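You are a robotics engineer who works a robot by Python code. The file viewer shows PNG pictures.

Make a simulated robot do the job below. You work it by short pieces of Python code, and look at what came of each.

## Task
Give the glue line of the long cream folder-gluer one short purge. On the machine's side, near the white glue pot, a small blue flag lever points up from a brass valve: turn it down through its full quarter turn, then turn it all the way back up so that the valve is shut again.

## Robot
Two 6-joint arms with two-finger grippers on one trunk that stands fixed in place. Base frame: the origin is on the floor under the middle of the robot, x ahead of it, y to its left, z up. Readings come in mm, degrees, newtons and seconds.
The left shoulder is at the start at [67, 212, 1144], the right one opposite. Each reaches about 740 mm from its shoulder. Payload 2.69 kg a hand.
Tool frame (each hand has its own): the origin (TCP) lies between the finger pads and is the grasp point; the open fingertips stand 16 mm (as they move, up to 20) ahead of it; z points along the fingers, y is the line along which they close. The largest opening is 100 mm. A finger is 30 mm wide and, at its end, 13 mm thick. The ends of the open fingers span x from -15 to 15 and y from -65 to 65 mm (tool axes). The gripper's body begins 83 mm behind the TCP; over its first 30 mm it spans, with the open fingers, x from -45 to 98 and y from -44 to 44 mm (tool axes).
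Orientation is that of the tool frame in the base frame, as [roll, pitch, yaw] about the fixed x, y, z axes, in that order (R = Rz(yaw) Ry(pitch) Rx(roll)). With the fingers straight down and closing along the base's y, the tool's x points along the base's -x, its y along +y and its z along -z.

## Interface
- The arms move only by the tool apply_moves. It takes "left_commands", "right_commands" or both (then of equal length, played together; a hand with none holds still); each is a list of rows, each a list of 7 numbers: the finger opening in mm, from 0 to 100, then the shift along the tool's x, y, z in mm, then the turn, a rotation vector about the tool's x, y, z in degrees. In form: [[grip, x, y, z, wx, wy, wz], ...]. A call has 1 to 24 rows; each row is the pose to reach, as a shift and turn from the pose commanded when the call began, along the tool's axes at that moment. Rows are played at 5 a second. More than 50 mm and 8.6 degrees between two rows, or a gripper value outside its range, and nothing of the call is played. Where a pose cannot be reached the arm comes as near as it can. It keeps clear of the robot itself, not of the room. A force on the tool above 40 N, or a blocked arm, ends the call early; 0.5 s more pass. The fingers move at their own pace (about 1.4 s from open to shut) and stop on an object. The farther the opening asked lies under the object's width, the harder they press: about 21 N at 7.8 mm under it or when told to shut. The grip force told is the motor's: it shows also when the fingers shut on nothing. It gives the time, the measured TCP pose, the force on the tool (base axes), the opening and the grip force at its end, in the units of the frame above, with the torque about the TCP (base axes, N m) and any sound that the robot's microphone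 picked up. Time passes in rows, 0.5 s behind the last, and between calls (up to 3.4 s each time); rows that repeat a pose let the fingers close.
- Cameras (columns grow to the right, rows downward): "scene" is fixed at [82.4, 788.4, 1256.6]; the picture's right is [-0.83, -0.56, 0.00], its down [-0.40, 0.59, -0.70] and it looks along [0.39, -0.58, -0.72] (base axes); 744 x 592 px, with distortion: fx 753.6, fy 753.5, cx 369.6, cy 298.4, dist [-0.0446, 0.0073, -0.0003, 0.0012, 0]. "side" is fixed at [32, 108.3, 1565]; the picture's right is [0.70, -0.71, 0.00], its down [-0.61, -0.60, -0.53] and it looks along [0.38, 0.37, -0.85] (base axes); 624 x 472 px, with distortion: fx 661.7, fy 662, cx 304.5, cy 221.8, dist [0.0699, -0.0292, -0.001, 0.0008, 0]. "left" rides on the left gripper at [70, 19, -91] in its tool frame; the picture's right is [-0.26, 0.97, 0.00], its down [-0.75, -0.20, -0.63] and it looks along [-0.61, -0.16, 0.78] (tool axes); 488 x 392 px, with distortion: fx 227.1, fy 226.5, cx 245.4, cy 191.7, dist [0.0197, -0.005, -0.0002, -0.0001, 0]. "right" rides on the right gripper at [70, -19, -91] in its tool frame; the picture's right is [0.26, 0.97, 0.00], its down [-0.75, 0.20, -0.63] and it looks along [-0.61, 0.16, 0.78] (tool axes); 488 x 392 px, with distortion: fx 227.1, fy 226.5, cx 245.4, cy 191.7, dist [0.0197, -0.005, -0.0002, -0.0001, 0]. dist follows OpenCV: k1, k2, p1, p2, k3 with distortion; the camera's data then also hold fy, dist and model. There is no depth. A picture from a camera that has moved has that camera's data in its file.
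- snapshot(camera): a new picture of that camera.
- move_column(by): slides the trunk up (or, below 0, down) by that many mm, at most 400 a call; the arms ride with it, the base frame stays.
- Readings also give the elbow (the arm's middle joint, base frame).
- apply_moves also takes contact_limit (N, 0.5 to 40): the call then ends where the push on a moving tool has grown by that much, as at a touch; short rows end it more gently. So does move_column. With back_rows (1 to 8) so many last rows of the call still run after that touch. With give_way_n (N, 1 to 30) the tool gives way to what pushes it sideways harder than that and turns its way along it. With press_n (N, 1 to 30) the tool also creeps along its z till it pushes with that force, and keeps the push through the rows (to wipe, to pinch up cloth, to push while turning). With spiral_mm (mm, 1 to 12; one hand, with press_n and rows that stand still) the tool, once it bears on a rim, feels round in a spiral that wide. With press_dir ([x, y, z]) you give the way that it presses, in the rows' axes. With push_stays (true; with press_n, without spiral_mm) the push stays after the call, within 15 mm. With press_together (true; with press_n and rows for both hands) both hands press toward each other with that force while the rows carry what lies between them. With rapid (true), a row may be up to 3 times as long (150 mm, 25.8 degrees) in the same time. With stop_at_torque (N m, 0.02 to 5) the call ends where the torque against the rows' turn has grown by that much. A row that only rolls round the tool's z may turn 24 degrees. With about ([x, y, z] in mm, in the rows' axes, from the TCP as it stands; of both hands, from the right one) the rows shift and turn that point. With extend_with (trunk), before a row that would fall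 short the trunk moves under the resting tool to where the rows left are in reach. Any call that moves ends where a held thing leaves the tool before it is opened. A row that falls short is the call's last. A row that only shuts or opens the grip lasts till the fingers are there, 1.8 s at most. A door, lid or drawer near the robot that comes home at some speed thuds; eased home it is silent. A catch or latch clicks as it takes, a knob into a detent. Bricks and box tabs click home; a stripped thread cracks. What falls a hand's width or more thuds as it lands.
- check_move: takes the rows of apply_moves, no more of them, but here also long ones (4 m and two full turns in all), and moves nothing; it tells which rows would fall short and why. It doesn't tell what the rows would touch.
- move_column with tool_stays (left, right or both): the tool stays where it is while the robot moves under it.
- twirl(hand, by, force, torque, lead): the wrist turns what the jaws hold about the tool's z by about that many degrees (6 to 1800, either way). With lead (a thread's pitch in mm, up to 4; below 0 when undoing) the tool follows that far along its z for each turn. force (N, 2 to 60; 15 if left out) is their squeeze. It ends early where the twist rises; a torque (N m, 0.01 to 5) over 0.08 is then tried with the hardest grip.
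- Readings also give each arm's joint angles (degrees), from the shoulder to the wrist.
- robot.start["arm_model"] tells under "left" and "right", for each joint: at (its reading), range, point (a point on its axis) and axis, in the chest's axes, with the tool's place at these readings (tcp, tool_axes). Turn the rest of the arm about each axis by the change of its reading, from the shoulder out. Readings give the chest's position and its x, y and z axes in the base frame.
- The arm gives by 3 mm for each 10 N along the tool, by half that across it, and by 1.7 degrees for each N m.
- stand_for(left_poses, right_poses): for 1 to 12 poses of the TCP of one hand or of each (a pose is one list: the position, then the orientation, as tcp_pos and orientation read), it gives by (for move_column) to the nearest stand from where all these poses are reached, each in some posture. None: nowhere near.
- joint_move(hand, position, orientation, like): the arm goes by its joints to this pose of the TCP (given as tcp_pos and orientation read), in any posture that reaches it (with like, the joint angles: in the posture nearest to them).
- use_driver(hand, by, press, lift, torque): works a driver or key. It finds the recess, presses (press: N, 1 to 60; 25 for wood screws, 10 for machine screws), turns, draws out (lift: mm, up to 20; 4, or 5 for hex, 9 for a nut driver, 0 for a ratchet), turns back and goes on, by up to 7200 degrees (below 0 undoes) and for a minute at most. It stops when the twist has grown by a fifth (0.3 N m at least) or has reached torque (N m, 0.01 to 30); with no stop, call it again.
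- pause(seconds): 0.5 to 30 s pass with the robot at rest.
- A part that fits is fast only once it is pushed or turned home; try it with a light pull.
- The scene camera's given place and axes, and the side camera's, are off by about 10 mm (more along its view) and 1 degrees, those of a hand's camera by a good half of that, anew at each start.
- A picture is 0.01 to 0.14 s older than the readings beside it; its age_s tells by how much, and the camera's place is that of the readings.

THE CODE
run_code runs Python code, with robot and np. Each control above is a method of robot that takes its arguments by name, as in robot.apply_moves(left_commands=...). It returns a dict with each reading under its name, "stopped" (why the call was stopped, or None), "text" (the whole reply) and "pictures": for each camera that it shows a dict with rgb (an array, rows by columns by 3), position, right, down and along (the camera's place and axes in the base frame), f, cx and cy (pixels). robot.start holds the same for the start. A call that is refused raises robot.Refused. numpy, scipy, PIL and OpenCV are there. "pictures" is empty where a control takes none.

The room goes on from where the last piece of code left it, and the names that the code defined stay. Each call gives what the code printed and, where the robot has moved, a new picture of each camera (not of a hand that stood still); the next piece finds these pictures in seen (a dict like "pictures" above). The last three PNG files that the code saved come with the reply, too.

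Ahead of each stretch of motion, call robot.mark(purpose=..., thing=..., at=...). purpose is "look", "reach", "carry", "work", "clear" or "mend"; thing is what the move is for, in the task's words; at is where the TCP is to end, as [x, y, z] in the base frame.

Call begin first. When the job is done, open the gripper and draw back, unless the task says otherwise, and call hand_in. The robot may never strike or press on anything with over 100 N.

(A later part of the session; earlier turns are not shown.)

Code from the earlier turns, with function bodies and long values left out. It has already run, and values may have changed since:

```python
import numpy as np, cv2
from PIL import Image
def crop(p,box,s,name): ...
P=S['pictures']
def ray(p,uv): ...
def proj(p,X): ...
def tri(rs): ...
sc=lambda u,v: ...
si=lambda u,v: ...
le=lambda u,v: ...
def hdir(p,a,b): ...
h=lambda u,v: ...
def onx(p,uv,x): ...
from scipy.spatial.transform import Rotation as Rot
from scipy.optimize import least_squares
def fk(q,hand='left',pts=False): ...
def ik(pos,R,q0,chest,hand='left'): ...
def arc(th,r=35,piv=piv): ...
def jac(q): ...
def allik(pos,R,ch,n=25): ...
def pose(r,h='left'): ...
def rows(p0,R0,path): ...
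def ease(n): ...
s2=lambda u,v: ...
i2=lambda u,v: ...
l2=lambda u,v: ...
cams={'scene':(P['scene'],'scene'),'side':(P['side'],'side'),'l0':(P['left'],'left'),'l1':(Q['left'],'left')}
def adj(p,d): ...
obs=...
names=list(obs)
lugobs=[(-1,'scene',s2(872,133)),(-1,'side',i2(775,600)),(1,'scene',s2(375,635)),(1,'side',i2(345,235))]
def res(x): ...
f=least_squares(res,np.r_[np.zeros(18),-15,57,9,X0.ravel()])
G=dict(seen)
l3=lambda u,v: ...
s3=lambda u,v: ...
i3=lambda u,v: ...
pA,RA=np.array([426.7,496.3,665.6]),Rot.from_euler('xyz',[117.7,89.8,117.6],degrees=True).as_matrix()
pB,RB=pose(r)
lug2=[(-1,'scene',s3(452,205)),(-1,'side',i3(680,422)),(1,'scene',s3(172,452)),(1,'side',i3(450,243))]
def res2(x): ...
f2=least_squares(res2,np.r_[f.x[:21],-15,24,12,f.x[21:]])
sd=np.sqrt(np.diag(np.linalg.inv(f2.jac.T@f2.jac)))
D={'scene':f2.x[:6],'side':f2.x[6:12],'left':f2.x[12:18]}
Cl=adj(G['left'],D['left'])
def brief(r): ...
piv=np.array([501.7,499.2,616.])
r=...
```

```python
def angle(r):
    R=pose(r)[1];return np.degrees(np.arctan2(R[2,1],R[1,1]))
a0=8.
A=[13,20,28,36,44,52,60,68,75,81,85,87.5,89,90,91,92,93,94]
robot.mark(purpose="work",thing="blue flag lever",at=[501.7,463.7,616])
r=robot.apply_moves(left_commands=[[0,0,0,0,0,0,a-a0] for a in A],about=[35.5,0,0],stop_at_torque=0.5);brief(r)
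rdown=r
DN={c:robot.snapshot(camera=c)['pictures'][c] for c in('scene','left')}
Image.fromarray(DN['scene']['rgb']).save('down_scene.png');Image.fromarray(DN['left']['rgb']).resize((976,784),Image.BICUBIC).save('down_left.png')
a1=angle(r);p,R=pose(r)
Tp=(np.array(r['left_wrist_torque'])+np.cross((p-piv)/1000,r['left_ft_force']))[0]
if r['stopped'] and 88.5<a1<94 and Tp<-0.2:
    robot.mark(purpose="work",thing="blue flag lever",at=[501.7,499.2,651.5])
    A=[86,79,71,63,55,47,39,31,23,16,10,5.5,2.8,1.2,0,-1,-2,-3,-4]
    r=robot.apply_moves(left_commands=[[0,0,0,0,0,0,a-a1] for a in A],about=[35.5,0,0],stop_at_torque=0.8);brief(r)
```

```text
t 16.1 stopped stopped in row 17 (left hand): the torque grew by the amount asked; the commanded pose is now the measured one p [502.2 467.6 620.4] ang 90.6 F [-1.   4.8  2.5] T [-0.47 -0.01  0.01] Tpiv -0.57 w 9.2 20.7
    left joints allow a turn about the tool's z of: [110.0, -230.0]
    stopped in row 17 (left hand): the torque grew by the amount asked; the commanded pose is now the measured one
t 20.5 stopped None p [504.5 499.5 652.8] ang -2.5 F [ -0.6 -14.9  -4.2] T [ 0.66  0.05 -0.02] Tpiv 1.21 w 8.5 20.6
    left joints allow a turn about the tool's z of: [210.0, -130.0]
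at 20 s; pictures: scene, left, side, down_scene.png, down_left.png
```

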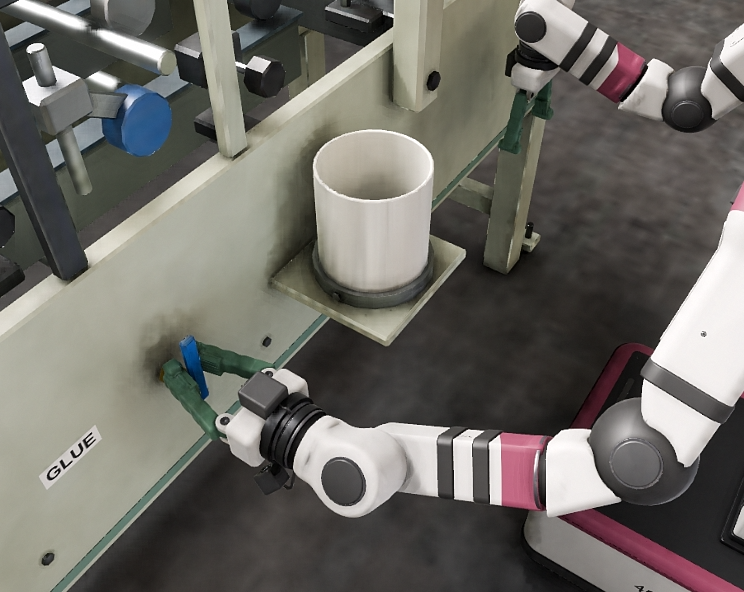

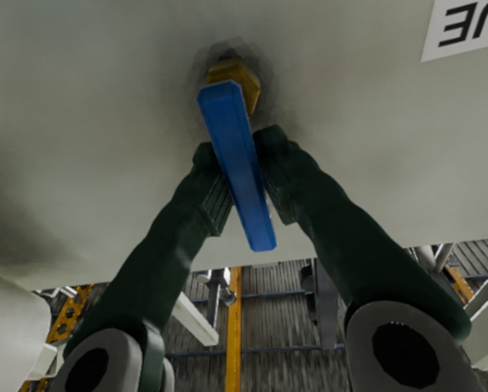

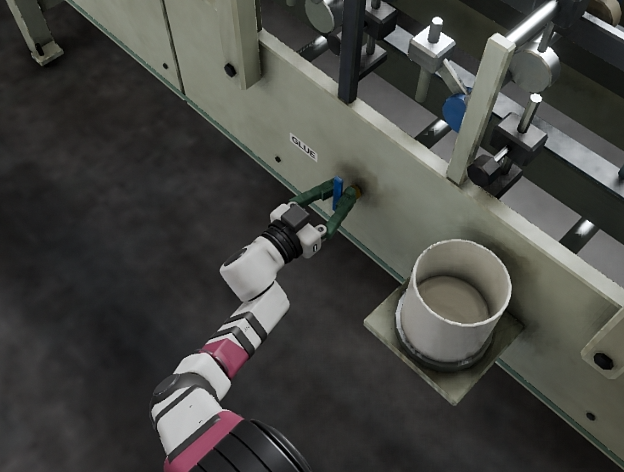

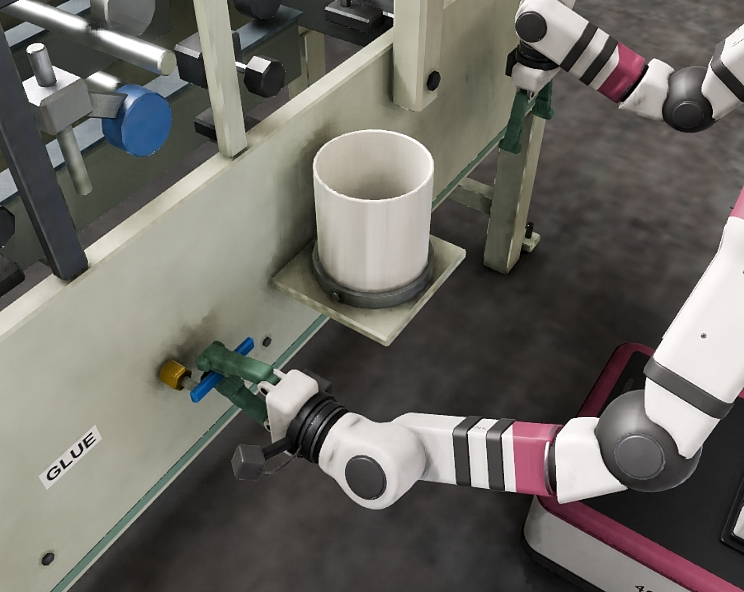

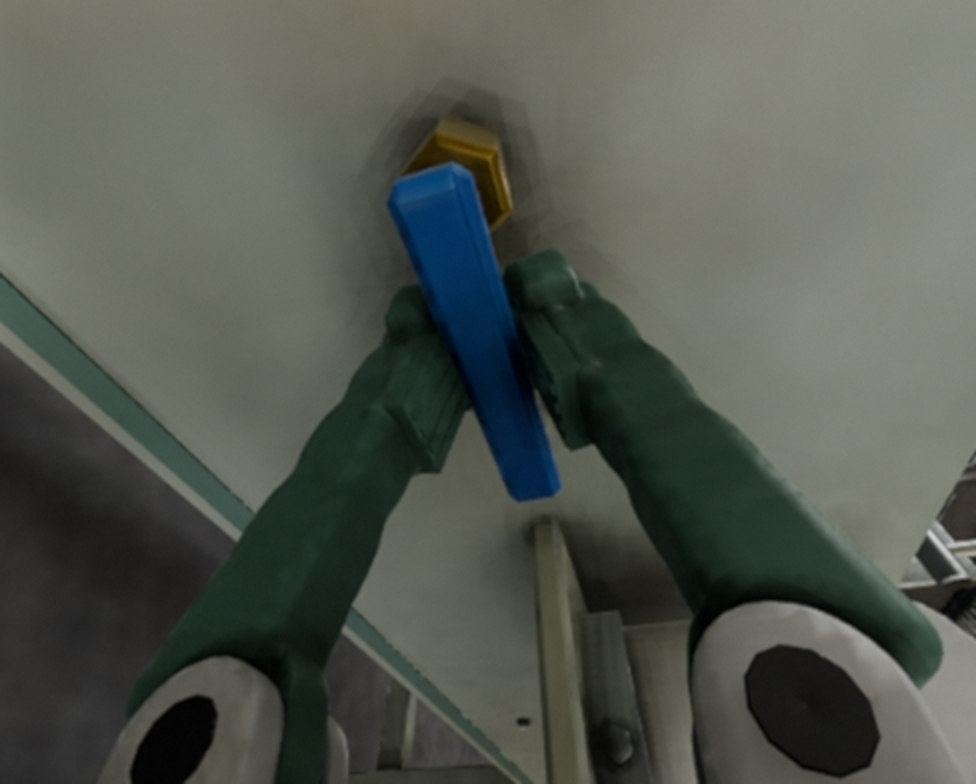

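```python
robot.mark(purpose="clear",thing="blue flag lever",at=[405,501,653])
rw=[[36,0,0,0,0,0,0]]+[[min(100,36+14*(i+1)),0,0,-100*s,0,0,0] for i,s in enumerate(ease(6))]
r=robot.apply_moves(left_commands=rw);brief(r)
E={c:robot.snapshot(camera=c)['pictures'][c] for c in('scene','side','left')}
def blue(p,box):
    im=p['rgb'].astype(int);m=(im[...,2]>im[...,0]+45)&(im[...,2]>im[...,1]+15)
    M=np.zeros_like(m);M[box[1]:box[3],box[0]:box[2]]=1;v,u=np.nonzero(m&M);return np.stack([u,v],1).astype(float)
Cs=adj(P['scene'],D['scene'])
for n,p in(('start',P['scene']),('down',DN['scene']),('end',E['scene'])):
    uv=blue(p,(160,320,270,420));W=np.array([onx(Cs,tuple(a),502) for a in uv])[:,1:]
    d=np.linalg.svd(W-W.mean(0))[2][0];d*=np.sign(d@[-1,1])
    print(n,len(uv),uv.mean(0),'angle',round(np.degrees(np.arctan2(-d[0],d[1])),1))
for n,p in(('start',P['side']),('end',E['side'])):print(n,blue(p,(320,165,360,225)).mean(0))
Image.fromarray(np.hstack([p['rgb'][320:420,150:270] for p in(P['scene'],DN['scene'],E['scene'])])).resize((1440,400),Image.BICUBIC).save('cmp.png')
```

```text
t 23.7 stopped None p [402.4 505.1 654.6] ang -3.4 F [ 0.  -0.4 -0.2] T [-0.02  0.    0.  ] Tpiv -0.01 w 100.0 0.1
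    left joints allow a turn about the tool's z of: [190.0, -150.0]
start 972 [194.23 368.69] angle -0.8
down 606 [217.19 374.19] angle 89.6
end 944 [194.14 368.61] angle -0.8
start [336.85 194.53]
end [336.98 194.1 ]
at 24 s; pictures: scene, left, side, cmp.png
```

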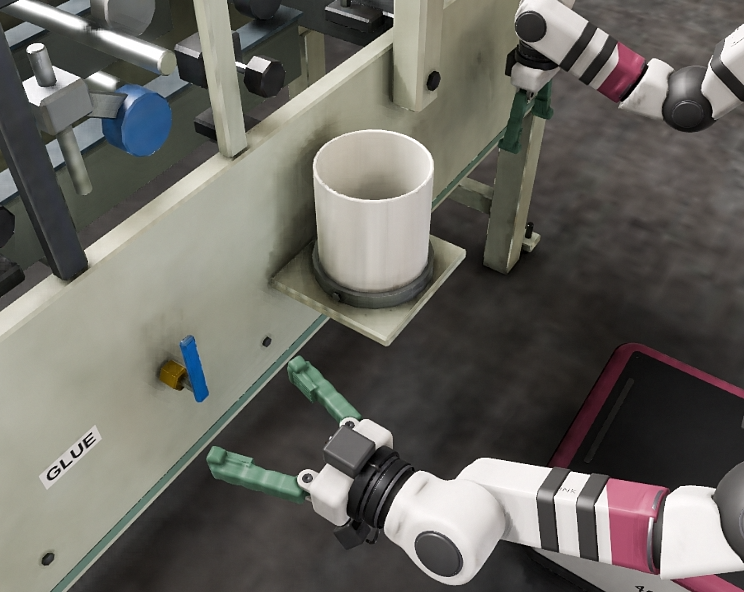

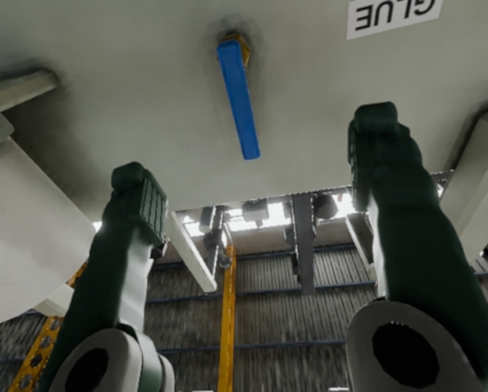

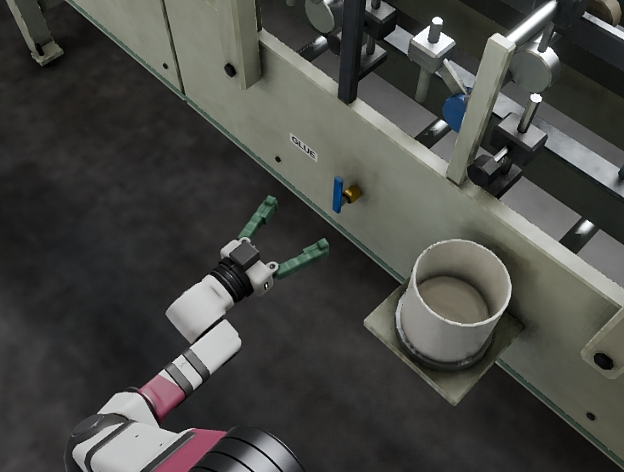

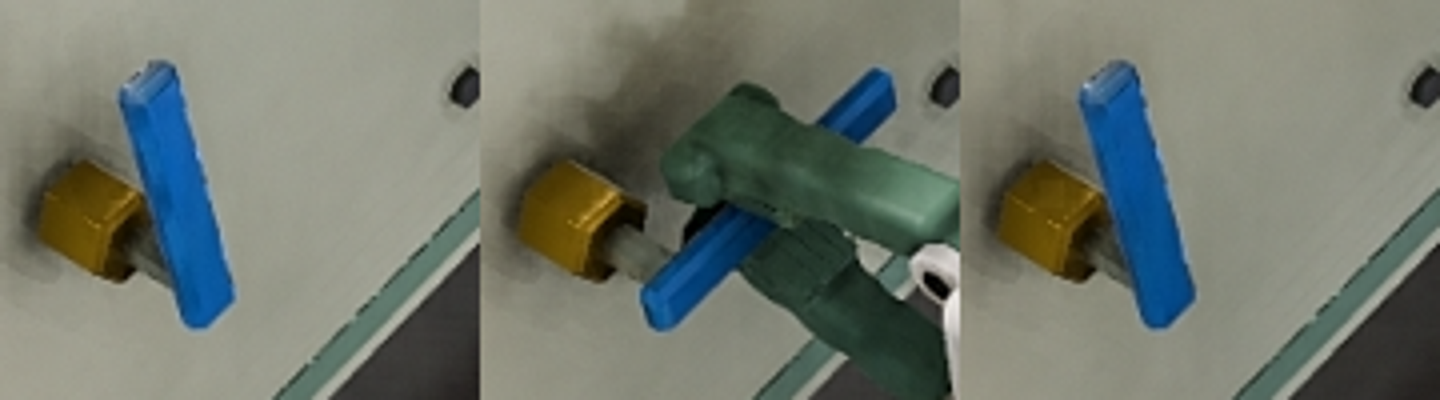

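Request:
hand_in()

```text
Handed in.
```

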